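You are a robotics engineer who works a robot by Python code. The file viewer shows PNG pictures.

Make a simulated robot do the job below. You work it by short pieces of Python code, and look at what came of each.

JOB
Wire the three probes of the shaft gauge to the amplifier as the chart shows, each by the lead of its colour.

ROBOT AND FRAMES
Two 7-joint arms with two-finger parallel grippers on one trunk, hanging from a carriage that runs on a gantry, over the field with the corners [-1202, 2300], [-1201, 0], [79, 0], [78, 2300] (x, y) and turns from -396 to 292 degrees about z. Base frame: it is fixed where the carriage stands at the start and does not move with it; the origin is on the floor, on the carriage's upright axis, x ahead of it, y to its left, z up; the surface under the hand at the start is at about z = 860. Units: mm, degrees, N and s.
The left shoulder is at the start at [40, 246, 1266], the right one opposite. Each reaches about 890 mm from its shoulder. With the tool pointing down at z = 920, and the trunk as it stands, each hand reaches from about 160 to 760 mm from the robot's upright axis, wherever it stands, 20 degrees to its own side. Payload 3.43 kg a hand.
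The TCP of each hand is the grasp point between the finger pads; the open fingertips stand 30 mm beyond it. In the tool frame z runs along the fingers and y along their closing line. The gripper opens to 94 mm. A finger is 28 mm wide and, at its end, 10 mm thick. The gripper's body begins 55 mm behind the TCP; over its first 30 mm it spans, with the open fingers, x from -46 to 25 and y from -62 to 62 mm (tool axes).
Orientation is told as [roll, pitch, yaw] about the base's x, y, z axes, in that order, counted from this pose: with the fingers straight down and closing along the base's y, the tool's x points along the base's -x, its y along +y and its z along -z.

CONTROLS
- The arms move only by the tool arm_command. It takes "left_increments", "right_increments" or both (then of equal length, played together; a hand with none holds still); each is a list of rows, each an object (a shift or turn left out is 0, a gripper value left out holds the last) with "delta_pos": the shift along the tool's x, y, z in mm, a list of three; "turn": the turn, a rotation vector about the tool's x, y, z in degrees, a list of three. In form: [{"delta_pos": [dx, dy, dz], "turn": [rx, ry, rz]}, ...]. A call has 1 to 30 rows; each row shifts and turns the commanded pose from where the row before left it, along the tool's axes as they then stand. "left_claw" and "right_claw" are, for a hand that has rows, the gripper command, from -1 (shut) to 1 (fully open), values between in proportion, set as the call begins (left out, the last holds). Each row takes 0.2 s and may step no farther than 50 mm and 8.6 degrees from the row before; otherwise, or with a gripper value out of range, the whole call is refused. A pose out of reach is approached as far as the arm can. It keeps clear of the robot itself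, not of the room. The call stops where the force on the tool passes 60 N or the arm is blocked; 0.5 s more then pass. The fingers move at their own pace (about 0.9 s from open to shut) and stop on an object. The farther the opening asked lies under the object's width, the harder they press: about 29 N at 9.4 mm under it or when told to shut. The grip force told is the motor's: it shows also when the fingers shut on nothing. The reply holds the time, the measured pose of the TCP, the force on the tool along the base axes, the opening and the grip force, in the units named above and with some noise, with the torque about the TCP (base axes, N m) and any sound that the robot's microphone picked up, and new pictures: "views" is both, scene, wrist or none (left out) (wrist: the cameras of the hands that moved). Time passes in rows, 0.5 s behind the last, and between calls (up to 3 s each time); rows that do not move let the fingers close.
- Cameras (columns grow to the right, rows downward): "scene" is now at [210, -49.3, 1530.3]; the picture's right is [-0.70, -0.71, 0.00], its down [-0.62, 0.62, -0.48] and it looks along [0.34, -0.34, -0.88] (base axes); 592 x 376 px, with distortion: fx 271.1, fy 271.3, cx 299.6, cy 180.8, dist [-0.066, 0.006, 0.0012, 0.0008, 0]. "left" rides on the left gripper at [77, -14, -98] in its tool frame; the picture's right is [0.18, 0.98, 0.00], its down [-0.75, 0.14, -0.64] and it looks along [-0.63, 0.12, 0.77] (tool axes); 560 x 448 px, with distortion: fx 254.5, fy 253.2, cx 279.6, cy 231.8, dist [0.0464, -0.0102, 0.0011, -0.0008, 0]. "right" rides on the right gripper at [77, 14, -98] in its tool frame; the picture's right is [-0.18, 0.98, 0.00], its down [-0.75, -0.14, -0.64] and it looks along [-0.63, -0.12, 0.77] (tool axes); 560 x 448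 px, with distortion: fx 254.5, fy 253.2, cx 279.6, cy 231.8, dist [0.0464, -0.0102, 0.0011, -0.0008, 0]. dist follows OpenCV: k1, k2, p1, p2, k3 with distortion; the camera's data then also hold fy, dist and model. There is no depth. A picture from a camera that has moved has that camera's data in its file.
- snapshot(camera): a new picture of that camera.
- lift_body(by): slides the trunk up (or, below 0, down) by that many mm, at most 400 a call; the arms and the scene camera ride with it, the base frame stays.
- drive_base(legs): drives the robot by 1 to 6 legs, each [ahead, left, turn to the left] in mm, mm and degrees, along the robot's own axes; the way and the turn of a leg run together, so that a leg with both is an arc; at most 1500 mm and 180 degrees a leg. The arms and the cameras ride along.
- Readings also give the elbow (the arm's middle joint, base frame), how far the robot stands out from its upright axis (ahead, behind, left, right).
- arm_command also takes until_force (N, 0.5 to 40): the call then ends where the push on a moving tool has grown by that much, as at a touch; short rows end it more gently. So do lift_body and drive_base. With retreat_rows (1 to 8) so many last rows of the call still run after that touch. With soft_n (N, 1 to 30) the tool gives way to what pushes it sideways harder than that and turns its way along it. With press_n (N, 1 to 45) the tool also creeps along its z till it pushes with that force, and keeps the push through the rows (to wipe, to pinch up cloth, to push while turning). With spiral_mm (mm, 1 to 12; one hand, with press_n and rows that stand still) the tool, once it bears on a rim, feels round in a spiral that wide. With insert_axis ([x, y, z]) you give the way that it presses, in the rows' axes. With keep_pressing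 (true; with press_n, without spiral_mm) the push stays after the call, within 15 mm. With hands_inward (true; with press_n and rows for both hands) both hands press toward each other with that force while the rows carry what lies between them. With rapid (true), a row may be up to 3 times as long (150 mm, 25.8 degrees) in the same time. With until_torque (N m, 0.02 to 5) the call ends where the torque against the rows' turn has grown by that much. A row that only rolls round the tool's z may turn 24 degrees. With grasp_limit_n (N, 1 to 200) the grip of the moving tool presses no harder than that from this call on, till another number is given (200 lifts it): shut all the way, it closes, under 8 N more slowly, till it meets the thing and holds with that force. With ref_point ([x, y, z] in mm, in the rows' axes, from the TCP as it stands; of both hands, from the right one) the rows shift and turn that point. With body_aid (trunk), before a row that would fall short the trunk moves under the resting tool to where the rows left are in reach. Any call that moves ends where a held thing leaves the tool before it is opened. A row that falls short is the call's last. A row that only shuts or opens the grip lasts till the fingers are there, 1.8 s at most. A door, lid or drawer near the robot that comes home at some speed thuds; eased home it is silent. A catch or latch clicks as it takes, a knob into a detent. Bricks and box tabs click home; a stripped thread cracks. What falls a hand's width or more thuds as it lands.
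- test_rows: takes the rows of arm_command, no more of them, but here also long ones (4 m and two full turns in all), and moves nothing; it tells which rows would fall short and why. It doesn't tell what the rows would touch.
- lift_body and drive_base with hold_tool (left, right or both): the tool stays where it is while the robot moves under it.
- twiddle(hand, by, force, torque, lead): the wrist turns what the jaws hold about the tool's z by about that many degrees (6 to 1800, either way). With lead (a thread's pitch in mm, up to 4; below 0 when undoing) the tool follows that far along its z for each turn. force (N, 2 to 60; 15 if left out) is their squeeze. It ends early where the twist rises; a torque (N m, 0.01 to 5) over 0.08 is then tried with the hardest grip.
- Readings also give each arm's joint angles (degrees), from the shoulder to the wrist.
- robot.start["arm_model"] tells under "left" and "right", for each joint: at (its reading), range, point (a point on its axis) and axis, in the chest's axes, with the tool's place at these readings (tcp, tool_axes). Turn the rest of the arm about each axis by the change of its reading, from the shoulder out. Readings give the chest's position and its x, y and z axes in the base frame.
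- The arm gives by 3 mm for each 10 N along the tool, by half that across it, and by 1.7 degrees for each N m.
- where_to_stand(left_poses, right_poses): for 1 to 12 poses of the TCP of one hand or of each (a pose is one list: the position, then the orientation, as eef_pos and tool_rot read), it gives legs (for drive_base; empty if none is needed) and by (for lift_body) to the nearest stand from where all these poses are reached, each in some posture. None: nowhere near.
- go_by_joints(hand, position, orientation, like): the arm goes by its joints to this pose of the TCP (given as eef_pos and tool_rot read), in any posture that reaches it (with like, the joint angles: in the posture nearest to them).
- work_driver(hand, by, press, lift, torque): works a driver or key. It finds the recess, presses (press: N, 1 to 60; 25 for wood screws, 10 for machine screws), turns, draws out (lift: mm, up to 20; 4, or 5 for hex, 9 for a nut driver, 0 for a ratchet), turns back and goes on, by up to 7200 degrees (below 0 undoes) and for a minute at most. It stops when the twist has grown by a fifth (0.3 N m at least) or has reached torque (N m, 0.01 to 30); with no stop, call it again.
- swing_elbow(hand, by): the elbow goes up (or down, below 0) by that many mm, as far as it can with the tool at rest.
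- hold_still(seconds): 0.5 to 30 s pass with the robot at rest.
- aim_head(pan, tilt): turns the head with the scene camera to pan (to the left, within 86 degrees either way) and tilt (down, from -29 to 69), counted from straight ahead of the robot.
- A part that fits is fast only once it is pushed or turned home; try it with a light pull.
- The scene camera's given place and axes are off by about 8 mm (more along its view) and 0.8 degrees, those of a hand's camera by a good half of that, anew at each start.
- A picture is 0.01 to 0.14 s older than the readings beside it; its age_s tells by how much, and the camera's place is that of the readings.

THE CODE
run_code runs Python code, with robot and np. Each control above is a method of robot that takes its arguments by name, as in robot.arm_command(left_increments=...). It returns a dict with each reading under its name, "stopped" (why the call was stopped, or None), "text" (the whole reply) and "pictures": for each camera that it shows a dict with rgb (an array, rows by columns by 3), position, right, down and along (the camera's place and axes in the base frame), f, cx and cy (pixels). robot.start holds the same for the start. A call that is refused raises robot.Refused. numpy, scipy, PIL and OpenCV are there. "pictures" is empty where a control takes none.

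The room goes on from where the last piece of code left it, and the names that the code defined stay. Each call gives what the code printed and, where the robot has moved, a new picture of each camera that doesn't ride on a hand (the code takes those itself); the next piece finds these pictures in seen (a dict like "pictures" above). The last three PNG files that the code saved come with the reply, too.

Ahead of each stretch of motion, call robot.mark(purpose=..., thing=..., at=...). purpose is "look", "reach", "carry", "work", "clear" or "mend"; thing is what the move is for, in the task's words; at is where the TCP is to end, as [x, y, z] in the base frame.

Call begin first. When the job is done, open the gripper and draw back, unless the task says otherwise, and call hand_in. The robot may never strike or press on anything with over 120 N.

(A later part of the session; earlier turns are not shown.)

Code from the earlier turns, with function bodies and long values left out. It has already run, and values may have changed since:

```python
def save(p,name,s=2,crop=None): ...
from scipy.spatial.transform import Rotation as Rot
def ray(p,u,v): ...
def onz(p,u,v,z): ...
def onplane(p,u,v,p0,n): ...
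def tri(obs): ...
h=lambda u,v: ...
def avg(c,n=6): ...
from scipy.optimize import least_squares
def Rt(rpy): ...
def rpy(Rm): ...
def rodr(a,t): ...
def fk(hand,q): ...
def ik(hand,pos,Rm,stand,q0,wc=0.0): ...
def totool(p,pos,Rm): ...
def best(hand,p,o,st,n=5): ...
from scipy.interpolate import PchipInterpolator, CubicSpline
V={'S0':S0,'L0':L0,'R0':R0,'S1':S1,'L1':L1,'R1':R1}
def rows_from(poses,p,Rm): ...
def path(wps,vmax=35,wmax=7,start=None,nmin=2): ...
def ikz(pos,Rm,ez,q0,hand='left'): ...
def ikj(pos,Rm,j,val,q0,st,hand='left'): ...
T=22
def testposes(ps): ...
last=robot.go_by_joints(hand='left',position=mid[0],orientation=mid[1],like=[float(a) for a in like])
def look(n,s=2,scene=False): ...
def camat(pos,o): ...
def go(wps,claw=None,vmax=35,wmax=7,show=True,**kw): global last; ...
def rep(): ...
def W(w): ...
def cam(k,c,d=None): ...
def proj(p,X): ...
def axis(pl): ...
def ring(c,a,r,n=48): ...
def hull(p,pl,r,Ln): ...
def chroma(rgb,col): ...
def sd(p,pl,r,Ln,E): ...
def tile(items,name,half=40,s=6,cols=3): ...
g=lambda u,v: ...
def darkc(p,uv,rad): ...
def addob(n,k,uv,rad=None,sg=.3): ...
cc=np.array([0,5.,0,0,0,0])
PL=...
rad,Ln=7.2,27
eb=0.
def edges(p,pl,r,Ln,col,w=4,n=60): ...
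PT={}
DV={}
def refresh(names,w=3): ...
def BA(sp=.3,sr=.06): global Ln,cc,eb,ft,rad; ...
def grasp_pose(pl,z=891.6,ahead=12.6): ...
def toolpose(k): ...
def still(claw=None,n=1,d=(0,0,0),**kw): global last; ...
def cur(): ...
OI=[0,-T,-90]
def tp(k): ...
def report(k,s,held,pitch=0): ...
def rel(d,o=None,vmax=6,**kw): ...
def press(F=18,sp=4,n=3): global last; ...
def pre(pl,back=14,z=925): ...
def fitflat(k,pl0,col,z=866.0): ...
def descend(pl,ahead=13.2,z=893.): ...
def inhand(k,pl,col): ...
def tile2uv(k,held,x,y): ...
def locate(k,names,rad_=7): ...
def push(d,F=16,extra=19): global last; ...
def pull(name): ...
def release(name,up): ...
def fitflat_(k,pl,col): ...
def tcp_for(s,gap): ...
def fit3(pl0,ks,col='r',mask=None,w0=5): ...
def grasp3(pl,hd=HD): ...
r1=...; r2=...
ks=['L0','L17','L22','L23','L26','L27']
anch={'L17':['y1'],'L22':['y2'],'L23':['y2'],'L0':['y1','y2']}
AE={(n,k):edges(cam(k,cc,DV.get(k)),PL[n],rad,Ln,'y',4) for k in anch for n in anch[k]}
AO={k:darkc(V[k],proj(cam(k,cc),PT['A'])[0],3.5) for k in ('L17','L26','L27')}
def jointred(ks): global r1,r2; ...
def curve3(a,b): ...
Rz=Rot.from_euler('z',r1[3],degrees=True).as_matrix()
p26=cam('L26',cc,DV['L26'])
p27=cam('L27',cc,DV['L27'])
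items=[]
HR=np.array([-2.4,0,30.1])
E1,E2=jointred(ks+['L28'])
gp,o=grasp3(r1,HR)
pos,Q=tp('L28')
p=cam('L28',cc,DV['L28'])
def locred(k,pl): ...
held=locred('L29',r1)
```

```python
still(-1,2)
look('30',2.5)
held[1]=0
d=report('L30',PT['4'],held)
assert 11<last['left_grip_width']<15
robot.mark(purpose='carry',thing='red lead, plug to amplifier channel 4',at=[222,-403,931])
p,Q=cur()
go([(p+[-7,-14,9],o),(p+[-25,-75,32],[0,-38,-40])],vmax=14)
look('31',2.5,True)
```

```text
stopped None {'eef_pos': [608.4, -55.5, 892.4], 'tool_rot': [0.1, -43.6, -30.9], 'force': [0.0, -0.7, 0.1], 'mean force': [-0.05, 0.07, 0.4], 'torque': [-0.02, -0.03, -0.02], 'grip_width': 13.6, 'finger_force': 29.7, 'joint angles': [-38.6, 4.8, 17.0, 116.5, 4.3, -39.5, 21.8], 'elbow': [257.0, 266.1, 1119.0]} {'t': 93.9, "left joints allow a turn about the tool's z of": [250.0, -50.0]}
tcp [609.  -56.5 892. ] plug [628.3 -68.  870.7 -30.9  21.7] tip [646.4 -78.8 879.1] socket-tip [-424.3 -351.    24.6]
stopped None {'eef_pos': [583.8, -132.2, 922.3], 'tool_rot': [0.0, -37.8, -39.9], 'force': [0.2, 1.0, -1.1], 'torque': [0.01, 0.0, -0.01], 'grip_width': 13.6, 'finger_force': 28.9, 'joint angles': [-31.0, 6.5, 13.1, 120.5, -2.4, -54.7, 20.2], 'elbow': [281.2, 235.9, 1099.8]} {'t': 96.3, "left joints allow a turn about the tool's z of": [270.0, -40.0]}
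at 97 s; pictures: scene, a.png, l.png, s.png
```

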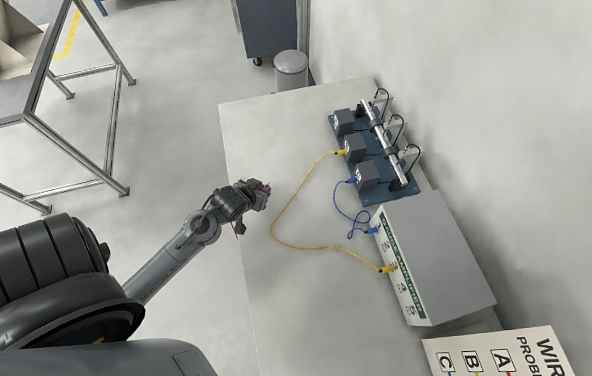

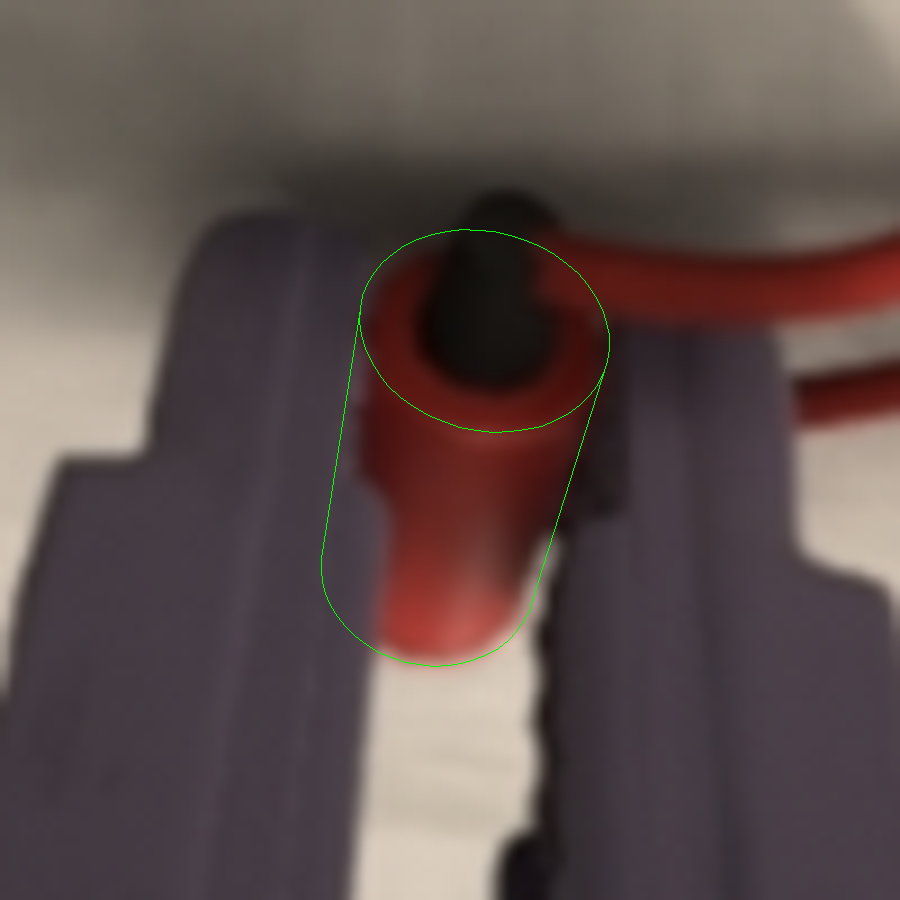

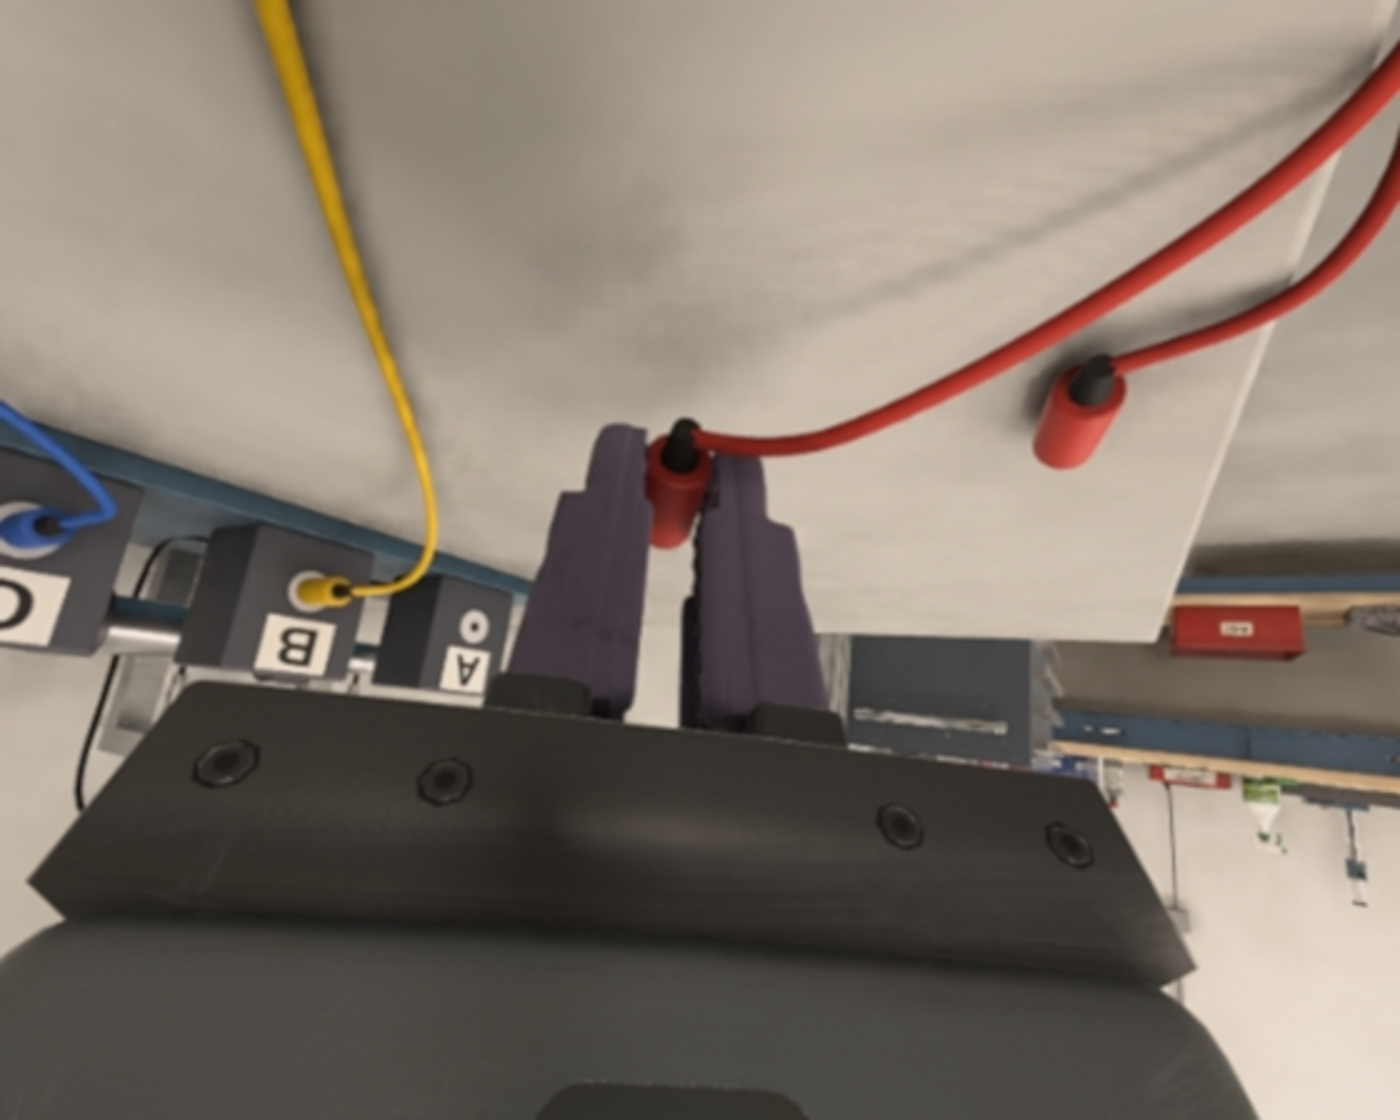

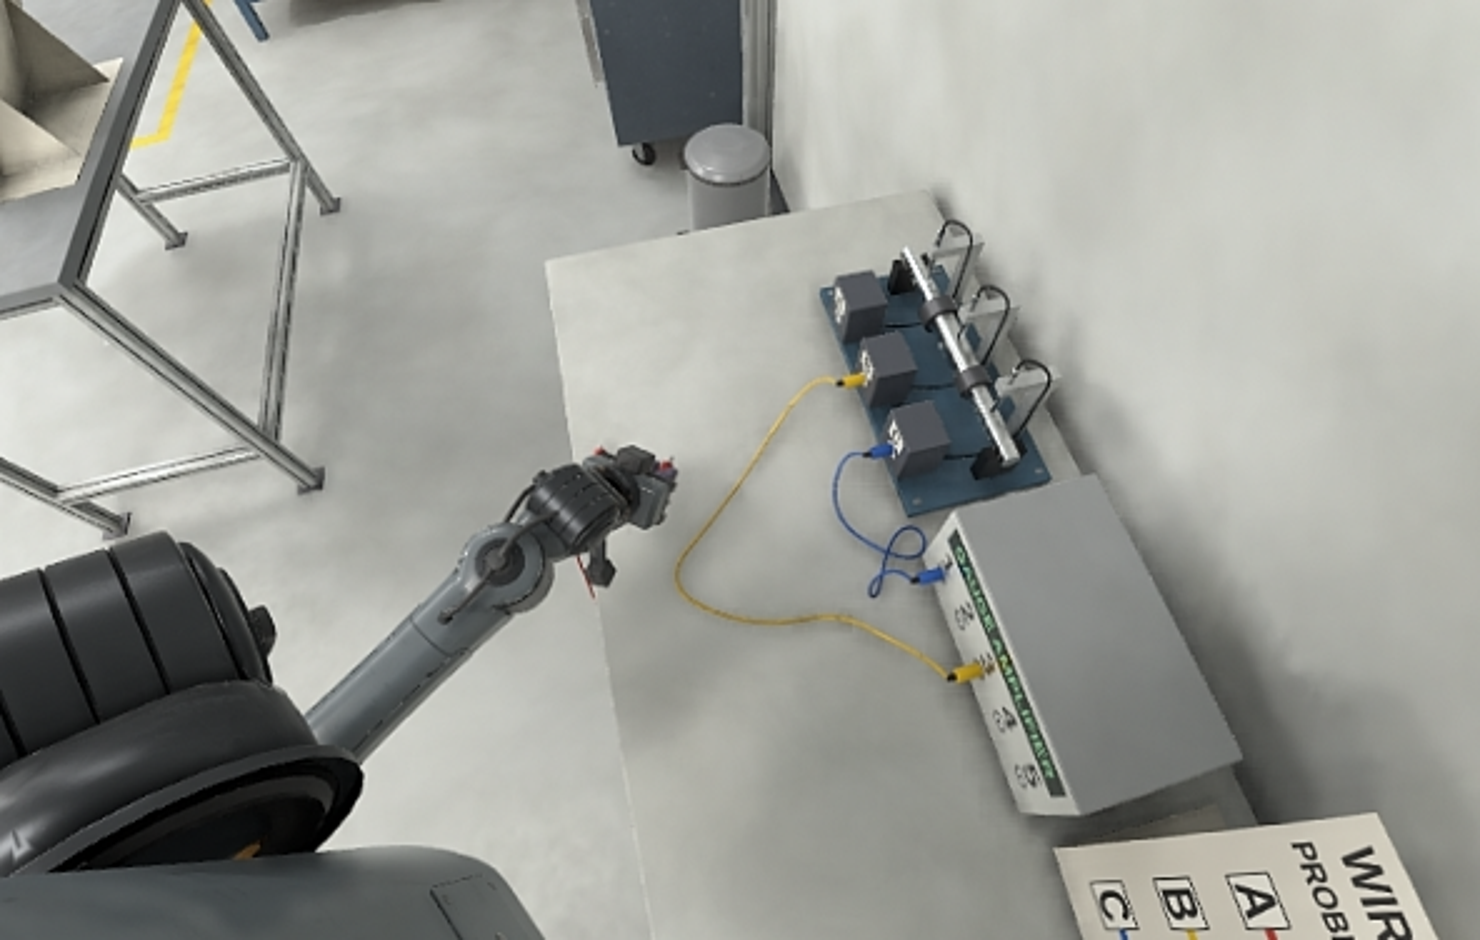

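```python
O4=[0,-24,-90]
t4=PT['4']+[0,Ln/2+9+10,0]-Rt(O4)@held
go([([530,-245,952],[0,-28,-66]),([310,-312,958],[0,-24,-87]),(t4+[3,32,8],O4),(t4+[0,14,0],O4),(t4,O4)],vmax=22)
look('32',2.5,True);locate('L32',['2','5']);d=report('L32',PT['4'],held,-2)
```

```text
stopped None {'eef_pos': [221.4, -382.6, 932.5], 'tool_rot': [-0.4, -23.9, -89.7], 'force': [0.0, -0.5, -0.7], 'torque': [-0.04, -0.01, 0.03], 'grip_width': 13.6, 'finger_force': 29.3, 'joint angles': [9.3, 6.7, -46.5, 100.1, -17.7, -78.2, 38.3], 'elbow': [362.5, 25.0, 1069.7]} {'t': 102.7, "left joints allow a turn about the tool's z of": [340.0, -150.0]}
locate [-0.3  0.3  0.1] [ 0.   0.2 -0.1 -0.2]
tcp [ 222.1 -383.5  932.6] plug [ 222.  -397.4  905.   -89.8    0. ] tip [ 222.1 -420.2  905.1] socket-tip [ 0.  -9.6 -1.4]
at 103 s; pictures: scene, l.png, s.png, a.png
```

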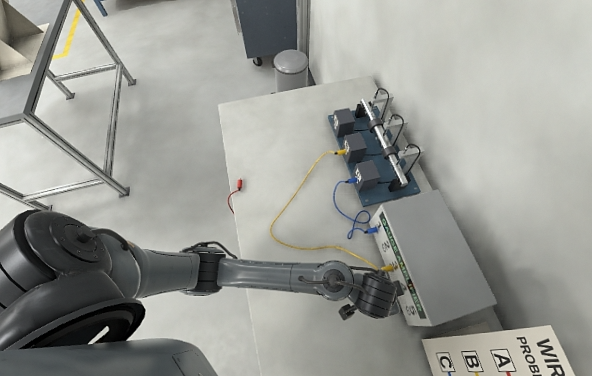

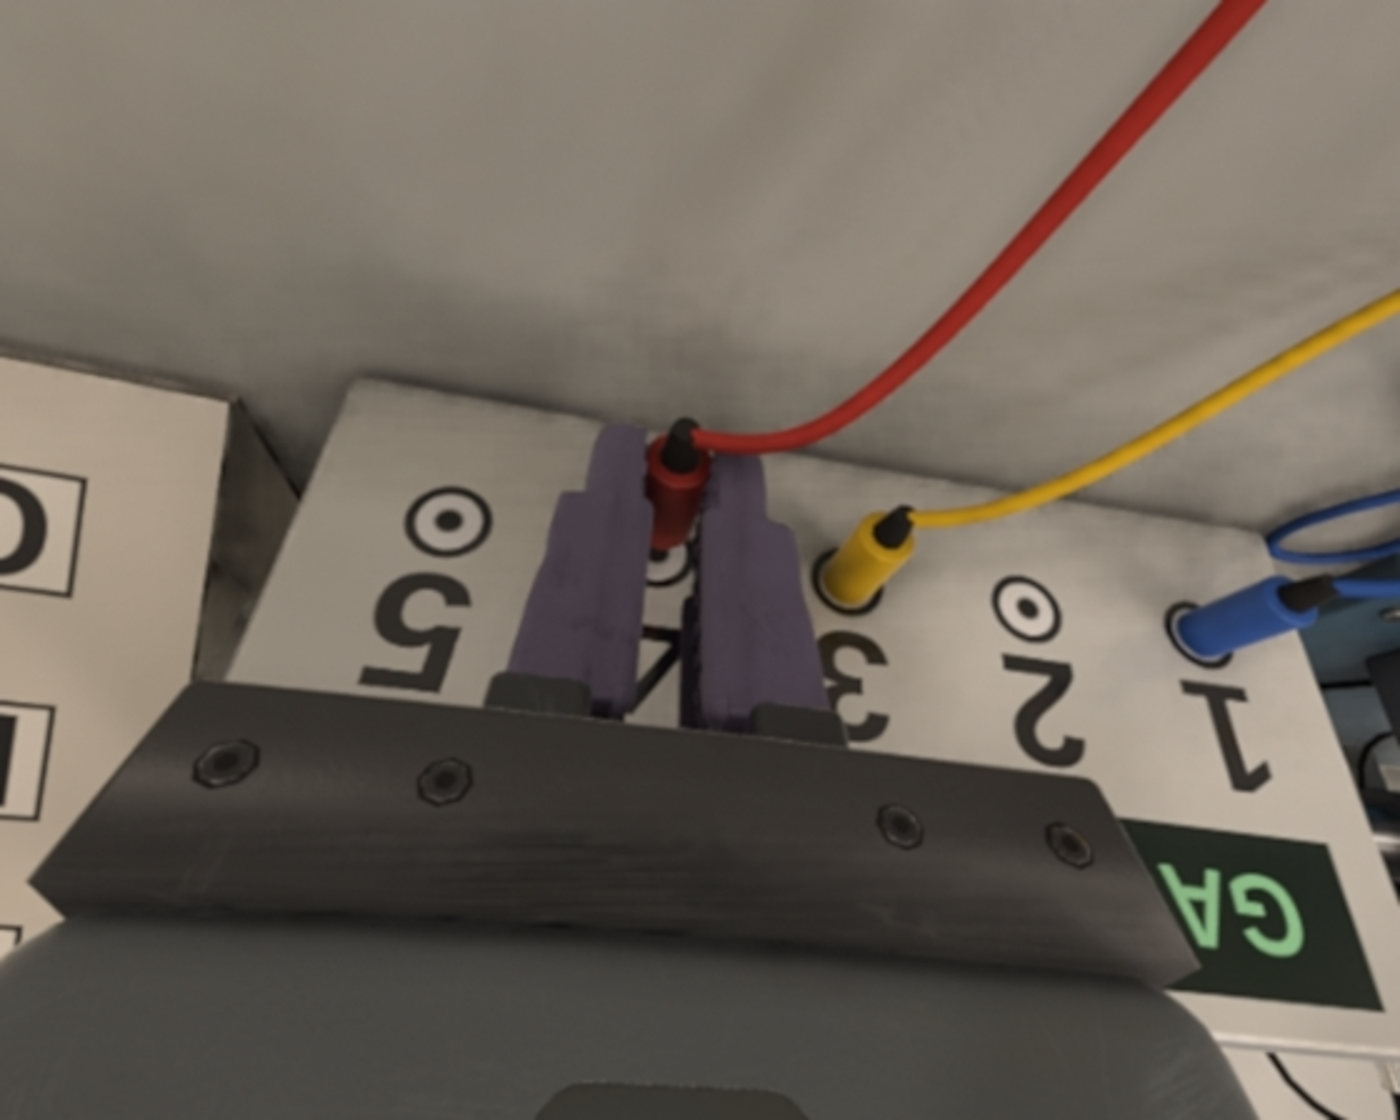

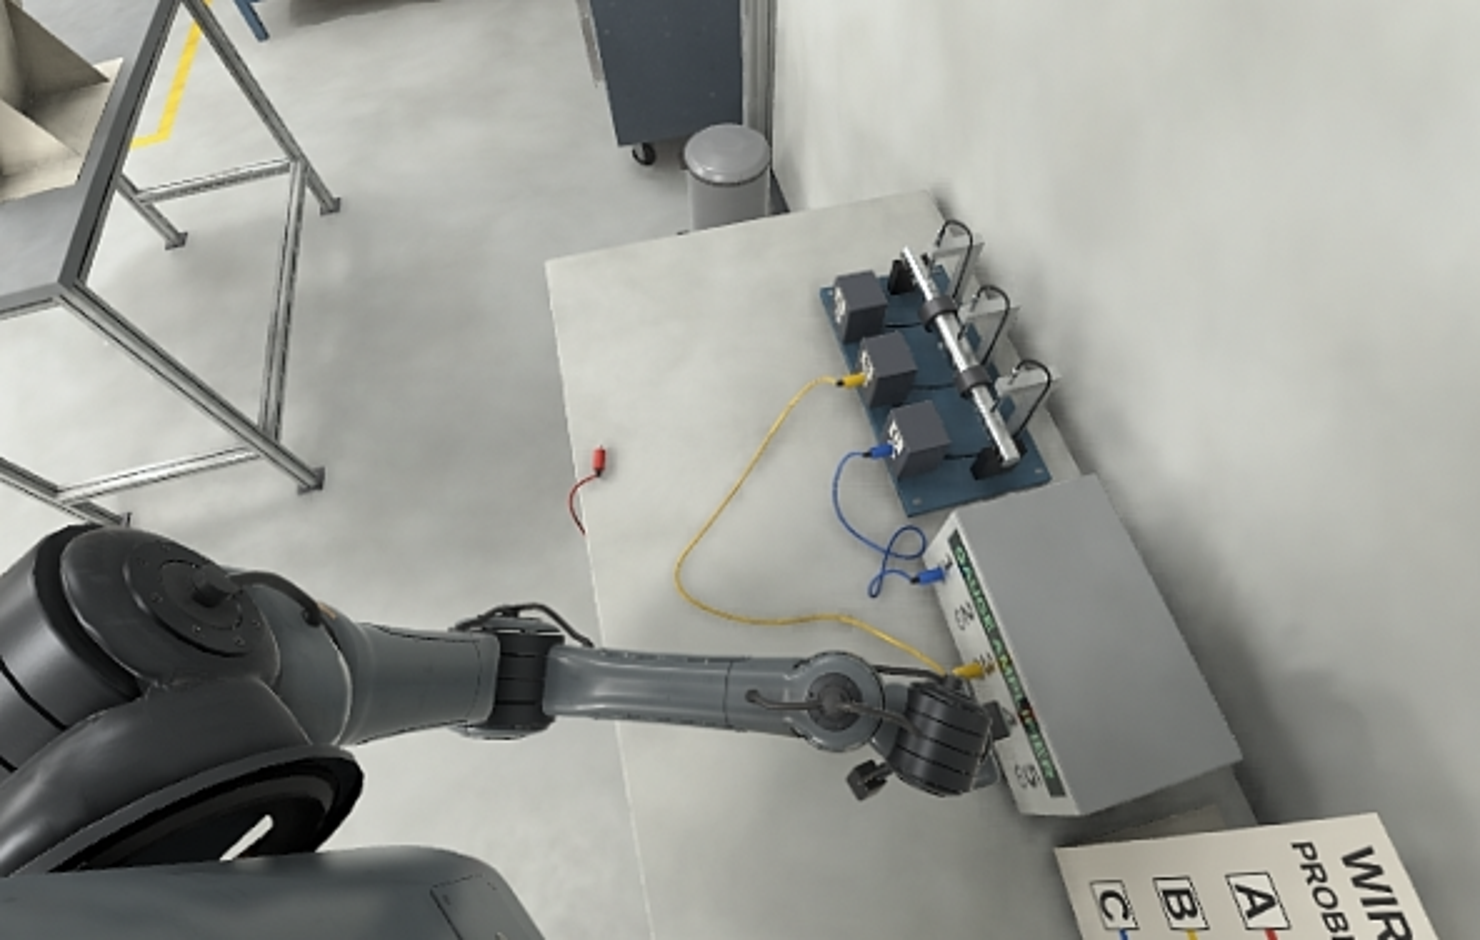

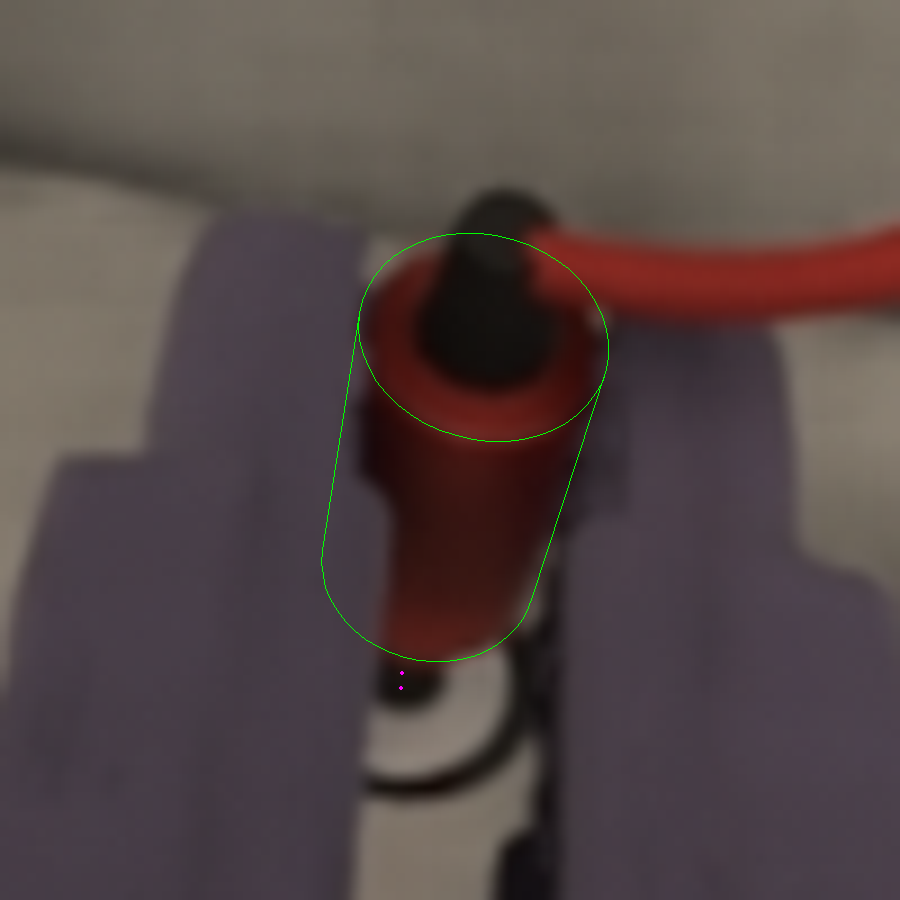

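```python
robot.mark(purpose='work',thing='red plug, press into amplifier channel 4',at=[222,-402,931])
push(np.array([.2,d[1],-.8]),extra=20)
look('33',2.5);locate('L33',['2','5']);d=report('L33',PT['4'],held,-2)
r2[4]=0
pp,o=pre(r2)
wps=[([222,-383,962],O4),([330,-300,968],[0,-T,-80]),([530,-150,955],[0,-T,-42]),(pp,o)]
print(robot.test_rows(left_increments=path(wps,30,7))['text'])
gp=grasp_pose(r2,893)[0]
print(testposes(wps+[(gp,o),(gp+[0,-15,30],o),([740,-280,945],[0,-T,-70]),([777,-360,932],OI),([777,-385,931],OI),([777,-416,931],OI),([777,-385,965],OI)]))
```

```text
stopped stopped in row 15 (left hand): the force on the tool changed by as much as was asked; the commanded pose now lies on the row's line, as far along as the tool got {'eef_pos': [222.7, -402.4, 932.4], 'tool_rot': [0.3, -23.4, -90.1], 'force': [-0.5, 6.5, -0.6], 'torque': [0.16, 0.02, 0.01], 'grip_width': 13.6, 'finger_force': 29.2, 'joint angles': [11.5, 4.2, -45.6, 96.1, -18.1, -78.3, 37.2], 'elbow': [350.5, 6.4, 1073.6]} {'t': 106.8, "left joints allow a turn about the tool's z of": [340.0, -120.0], 'heard': 'snap'}
locate [-0.9  0.4  0.2] [ 0.  -0.  -0.2  0. ]
tcp [ 222.  -402.1  931.7] plug [ 222.1 -415.7  903.9  -90.    -0.6] tip [ 222.1 -438.5  903.7] socket-tip [-0.   8.7  0. ]
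every row is in reach
(11, 'every row is in reach')
at 107 s; pictures: scene, l.png, a.png
```

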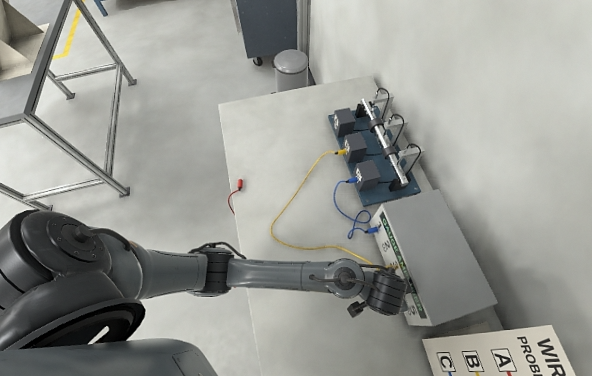

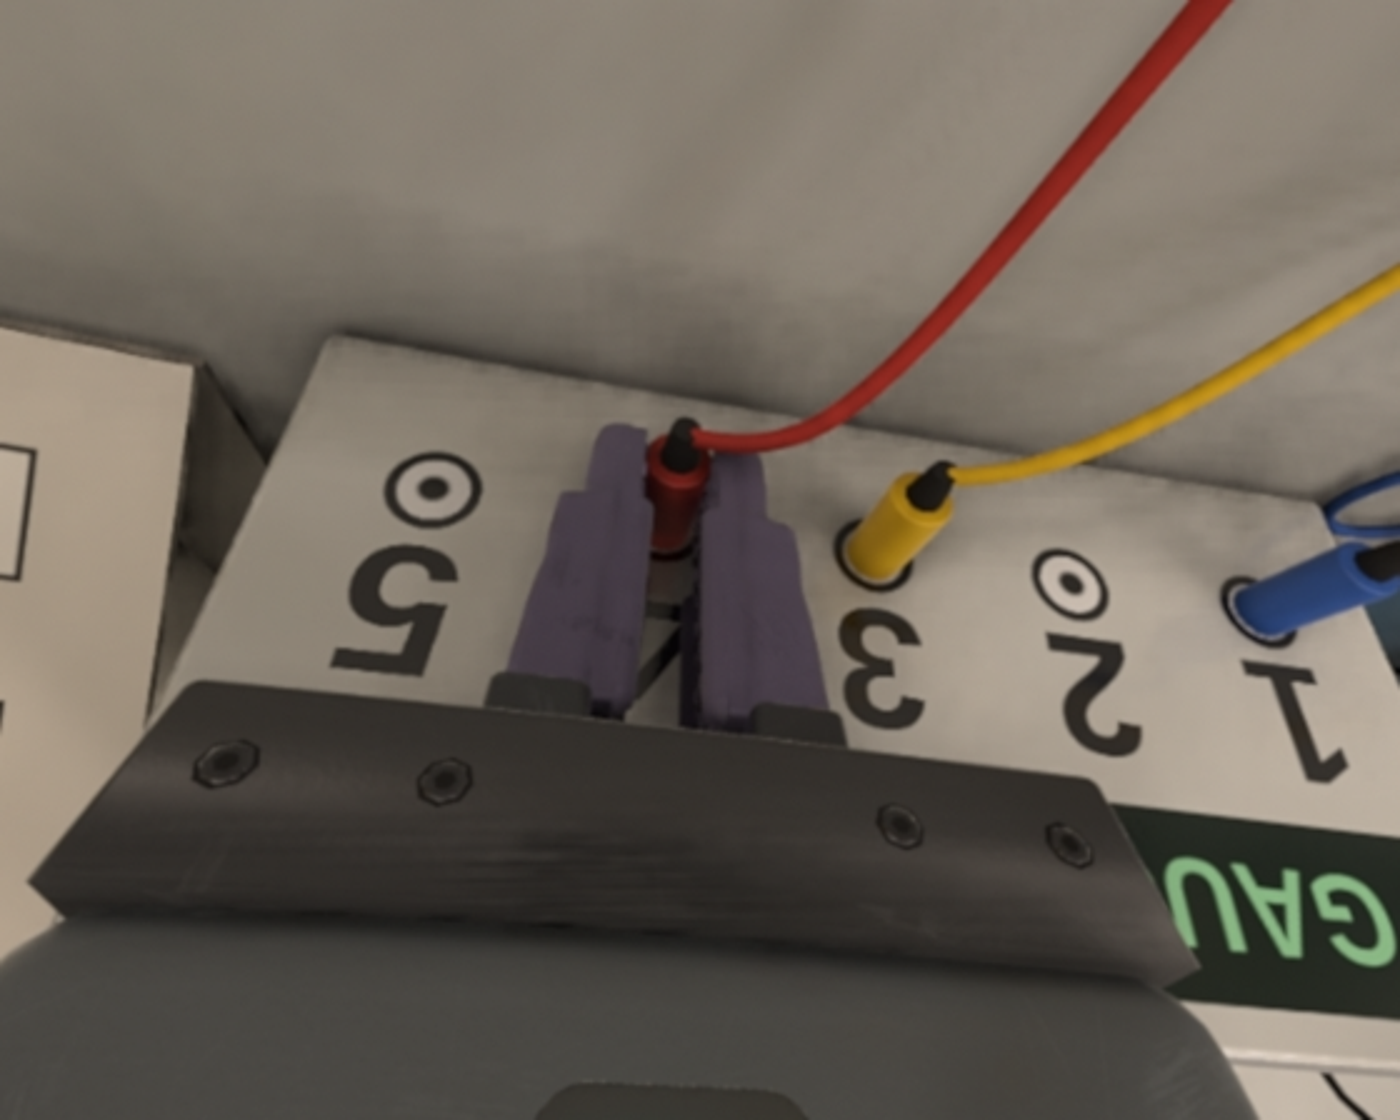

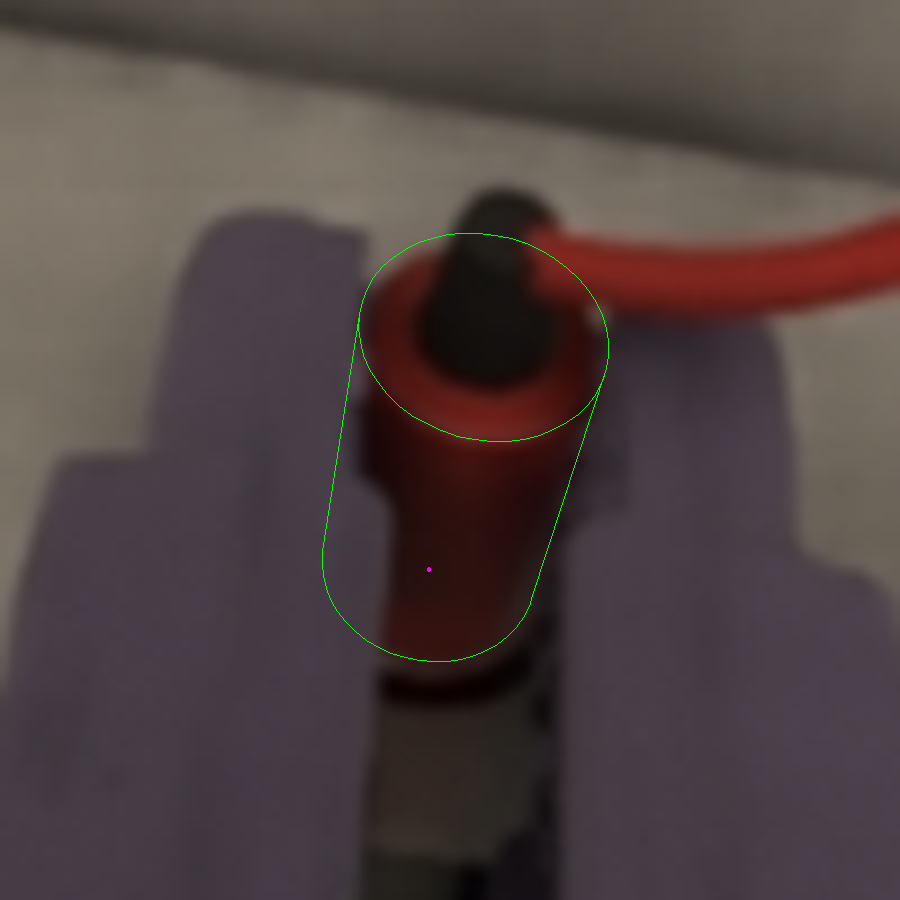

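```python
wps=[([222,-390,962],O4),([330,-300,968],[0,-T,-80]),([530,-150,955],[0,-T,-42]),(pp,o)]
if pull('red plug in channel 4'):
    release('red plug in channel 4',wps[0][0])
    robot.mark(purpose='reach',thing='red lead, second plug',at=[float(a) for a in gp])
    go(wps,vmax=30)
    look('34',2.5,True);pl=fitflat('L34',r2,'r',866.2)
```

```text
stopped None {'eef_pos': [222.6, -402.0, 932.1], 'tool_rot': [0.0, -23.9, -90.1], 'force': [0.2, -4.1, -2.8], 'mean force': [0.69, -3.84, -2.99], 'torque': [0.01, -0.01, 0.03], 'grip_width': 13.6, 'finger_force': 29.2, 'joint angles': [11.5, 4.9, -46.4, 96.6, -17.5, -77.7, 37.6], 'elbow': [361.0, 9.2, 1070.5]} {'t': 107.6, "left joints allow a turn about the tool's z of": [340.0, -130.0]}
holds True
stopped None {'eef_pos': [223.1, -401.0, 931.8], 'tool_rot': [0.0, -23.9, -90.1], 'force': [0.1, 1.1, 0.0], 'torque': [0.0, 0.0, -0.01], 'grip_width': 27.8, 'finger_force': 0.1, 'joint angles': [11.4, 4.9, -46.3, 96.9, -17.6, -77.8, 37.5], 'elbow': [358.0, 7.3, 1073.6]} {'t': 108.3, "left joints allow a turn about the tool's z of": [340.0, -130.0]}
stopped None {'eef_pos': [628.6, -57.5, 924.2], 'tool_rot': [-0.3, -22.1, -13.0], 'force': [-0.4, 0.6, 0.8], 'torque': [0.0, -0.01, -0.03], 'grip_width': 27.8, 'finger_force': 0.0, 'joint angles': [-22.1, -0.7, 27.6, 118.9, -3.5, -78.5, 28.0], 'elbow': [271.7, 177.8, 1076.2]} {'t': 113.0, "left joints allow a turn about the tool's z of": [320.0, -140.0]}
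fit [657.2 -65.  866.2 -12.6   0. ] 51 0.13
at 113 s; pictures: scene, l.png, s.png, a.png
```

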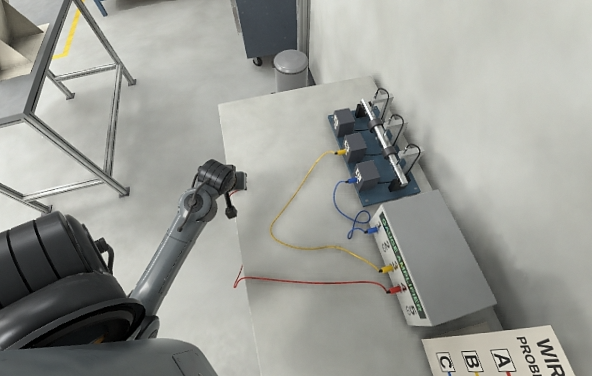

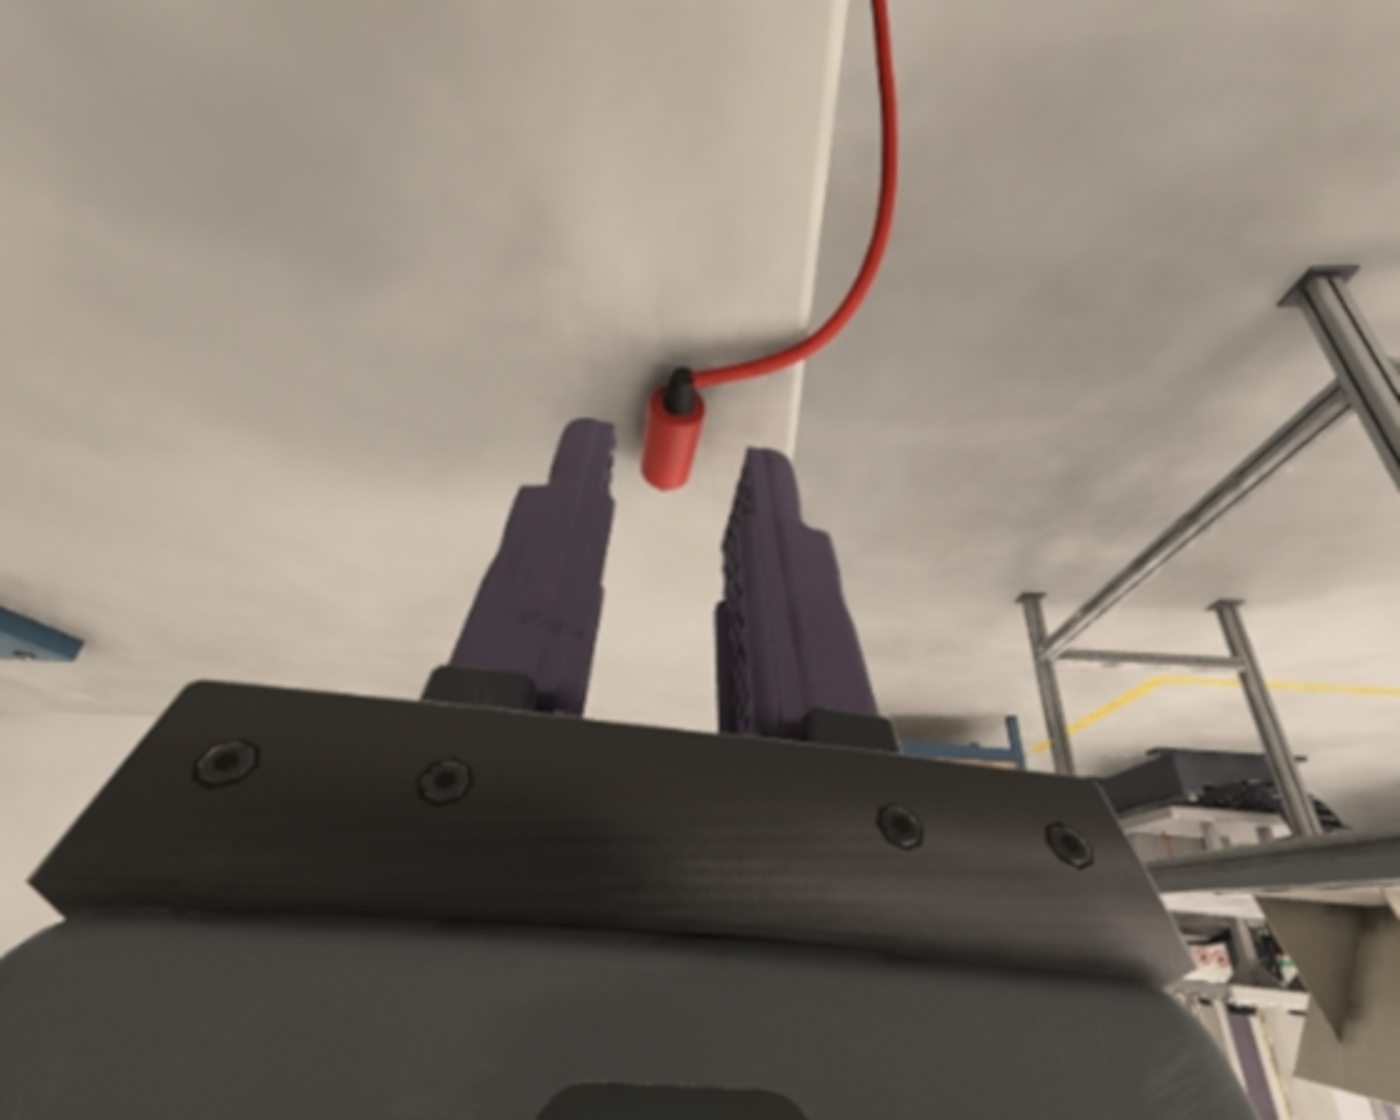

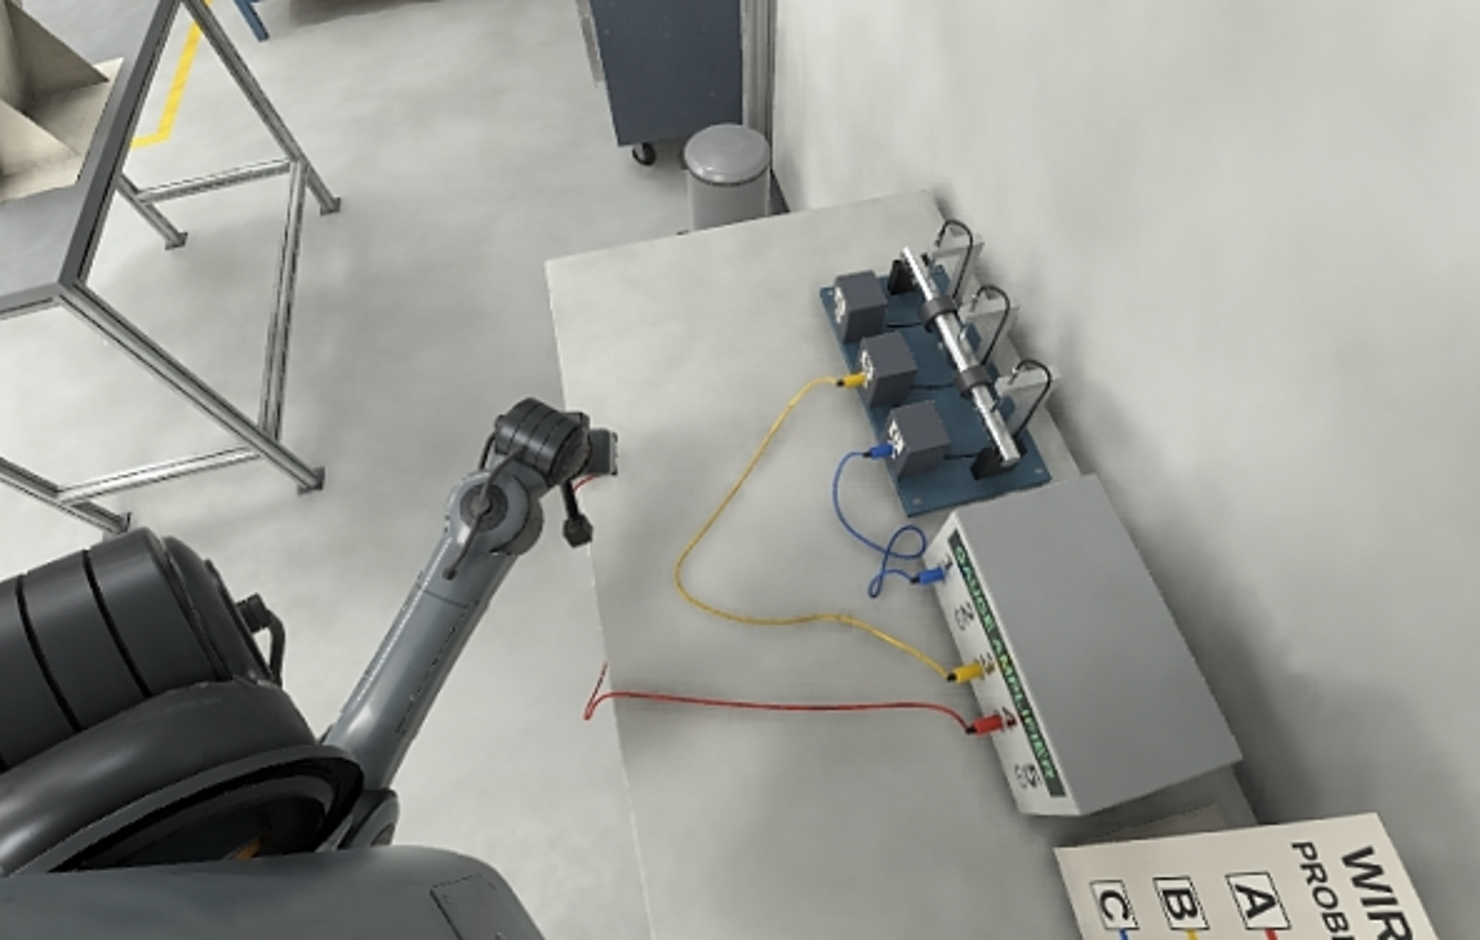

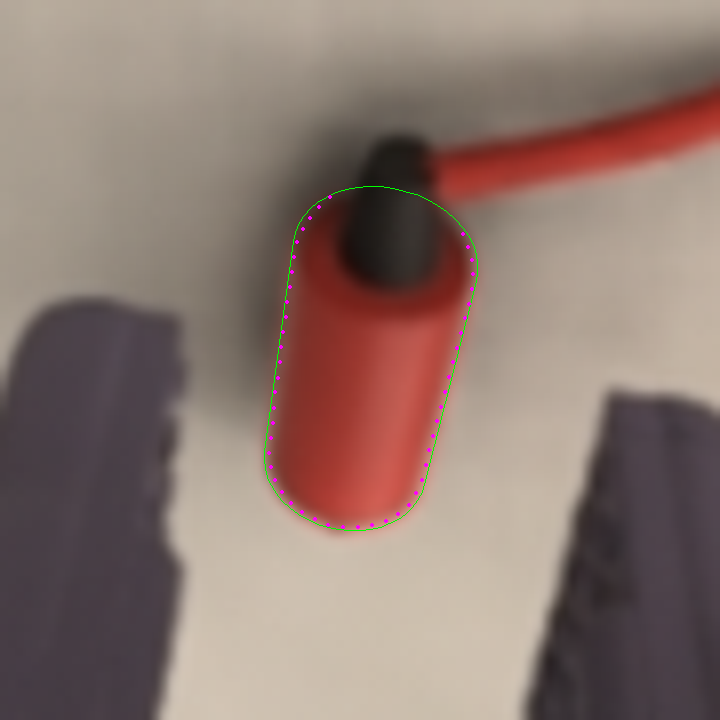

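```python
descend(pl,z=892.5)
look('35',2.5)
held=inhand('L35',pl,'r');print(held)
```

```text
stopped None {'eef_pos': [646.3, -62.9, 891.9], 'tool_rot': [0.4, -22.1, -12.7], 'force': [-0.7, 1.4, 1.2], 'torque': [-0.02, 0.03, 0.0], 'grip_width': 27.8, 'finger_force': 0.0, 'joint angles': [-20.7, 2.9, 25.8, 111.7, -3.5, -74.4, 31.2], 'elbow': [291.6, 181.6, 1074.2]} {'t': 115.1, "left joints allow a turn about the tool's z of": [320.0, -100.0]}
fit [656.4 -64.9 866.  -12.9   0. ] 33 0.17
tcp [645.7 -62.9 892.1] [  0.4 -22.1 -12.7] plug in yaw frame [ 10.9   0.4 -26.1]
[-0.3  0.  28.3]
at 115 s; pictures: scene, l.png, a.png
```

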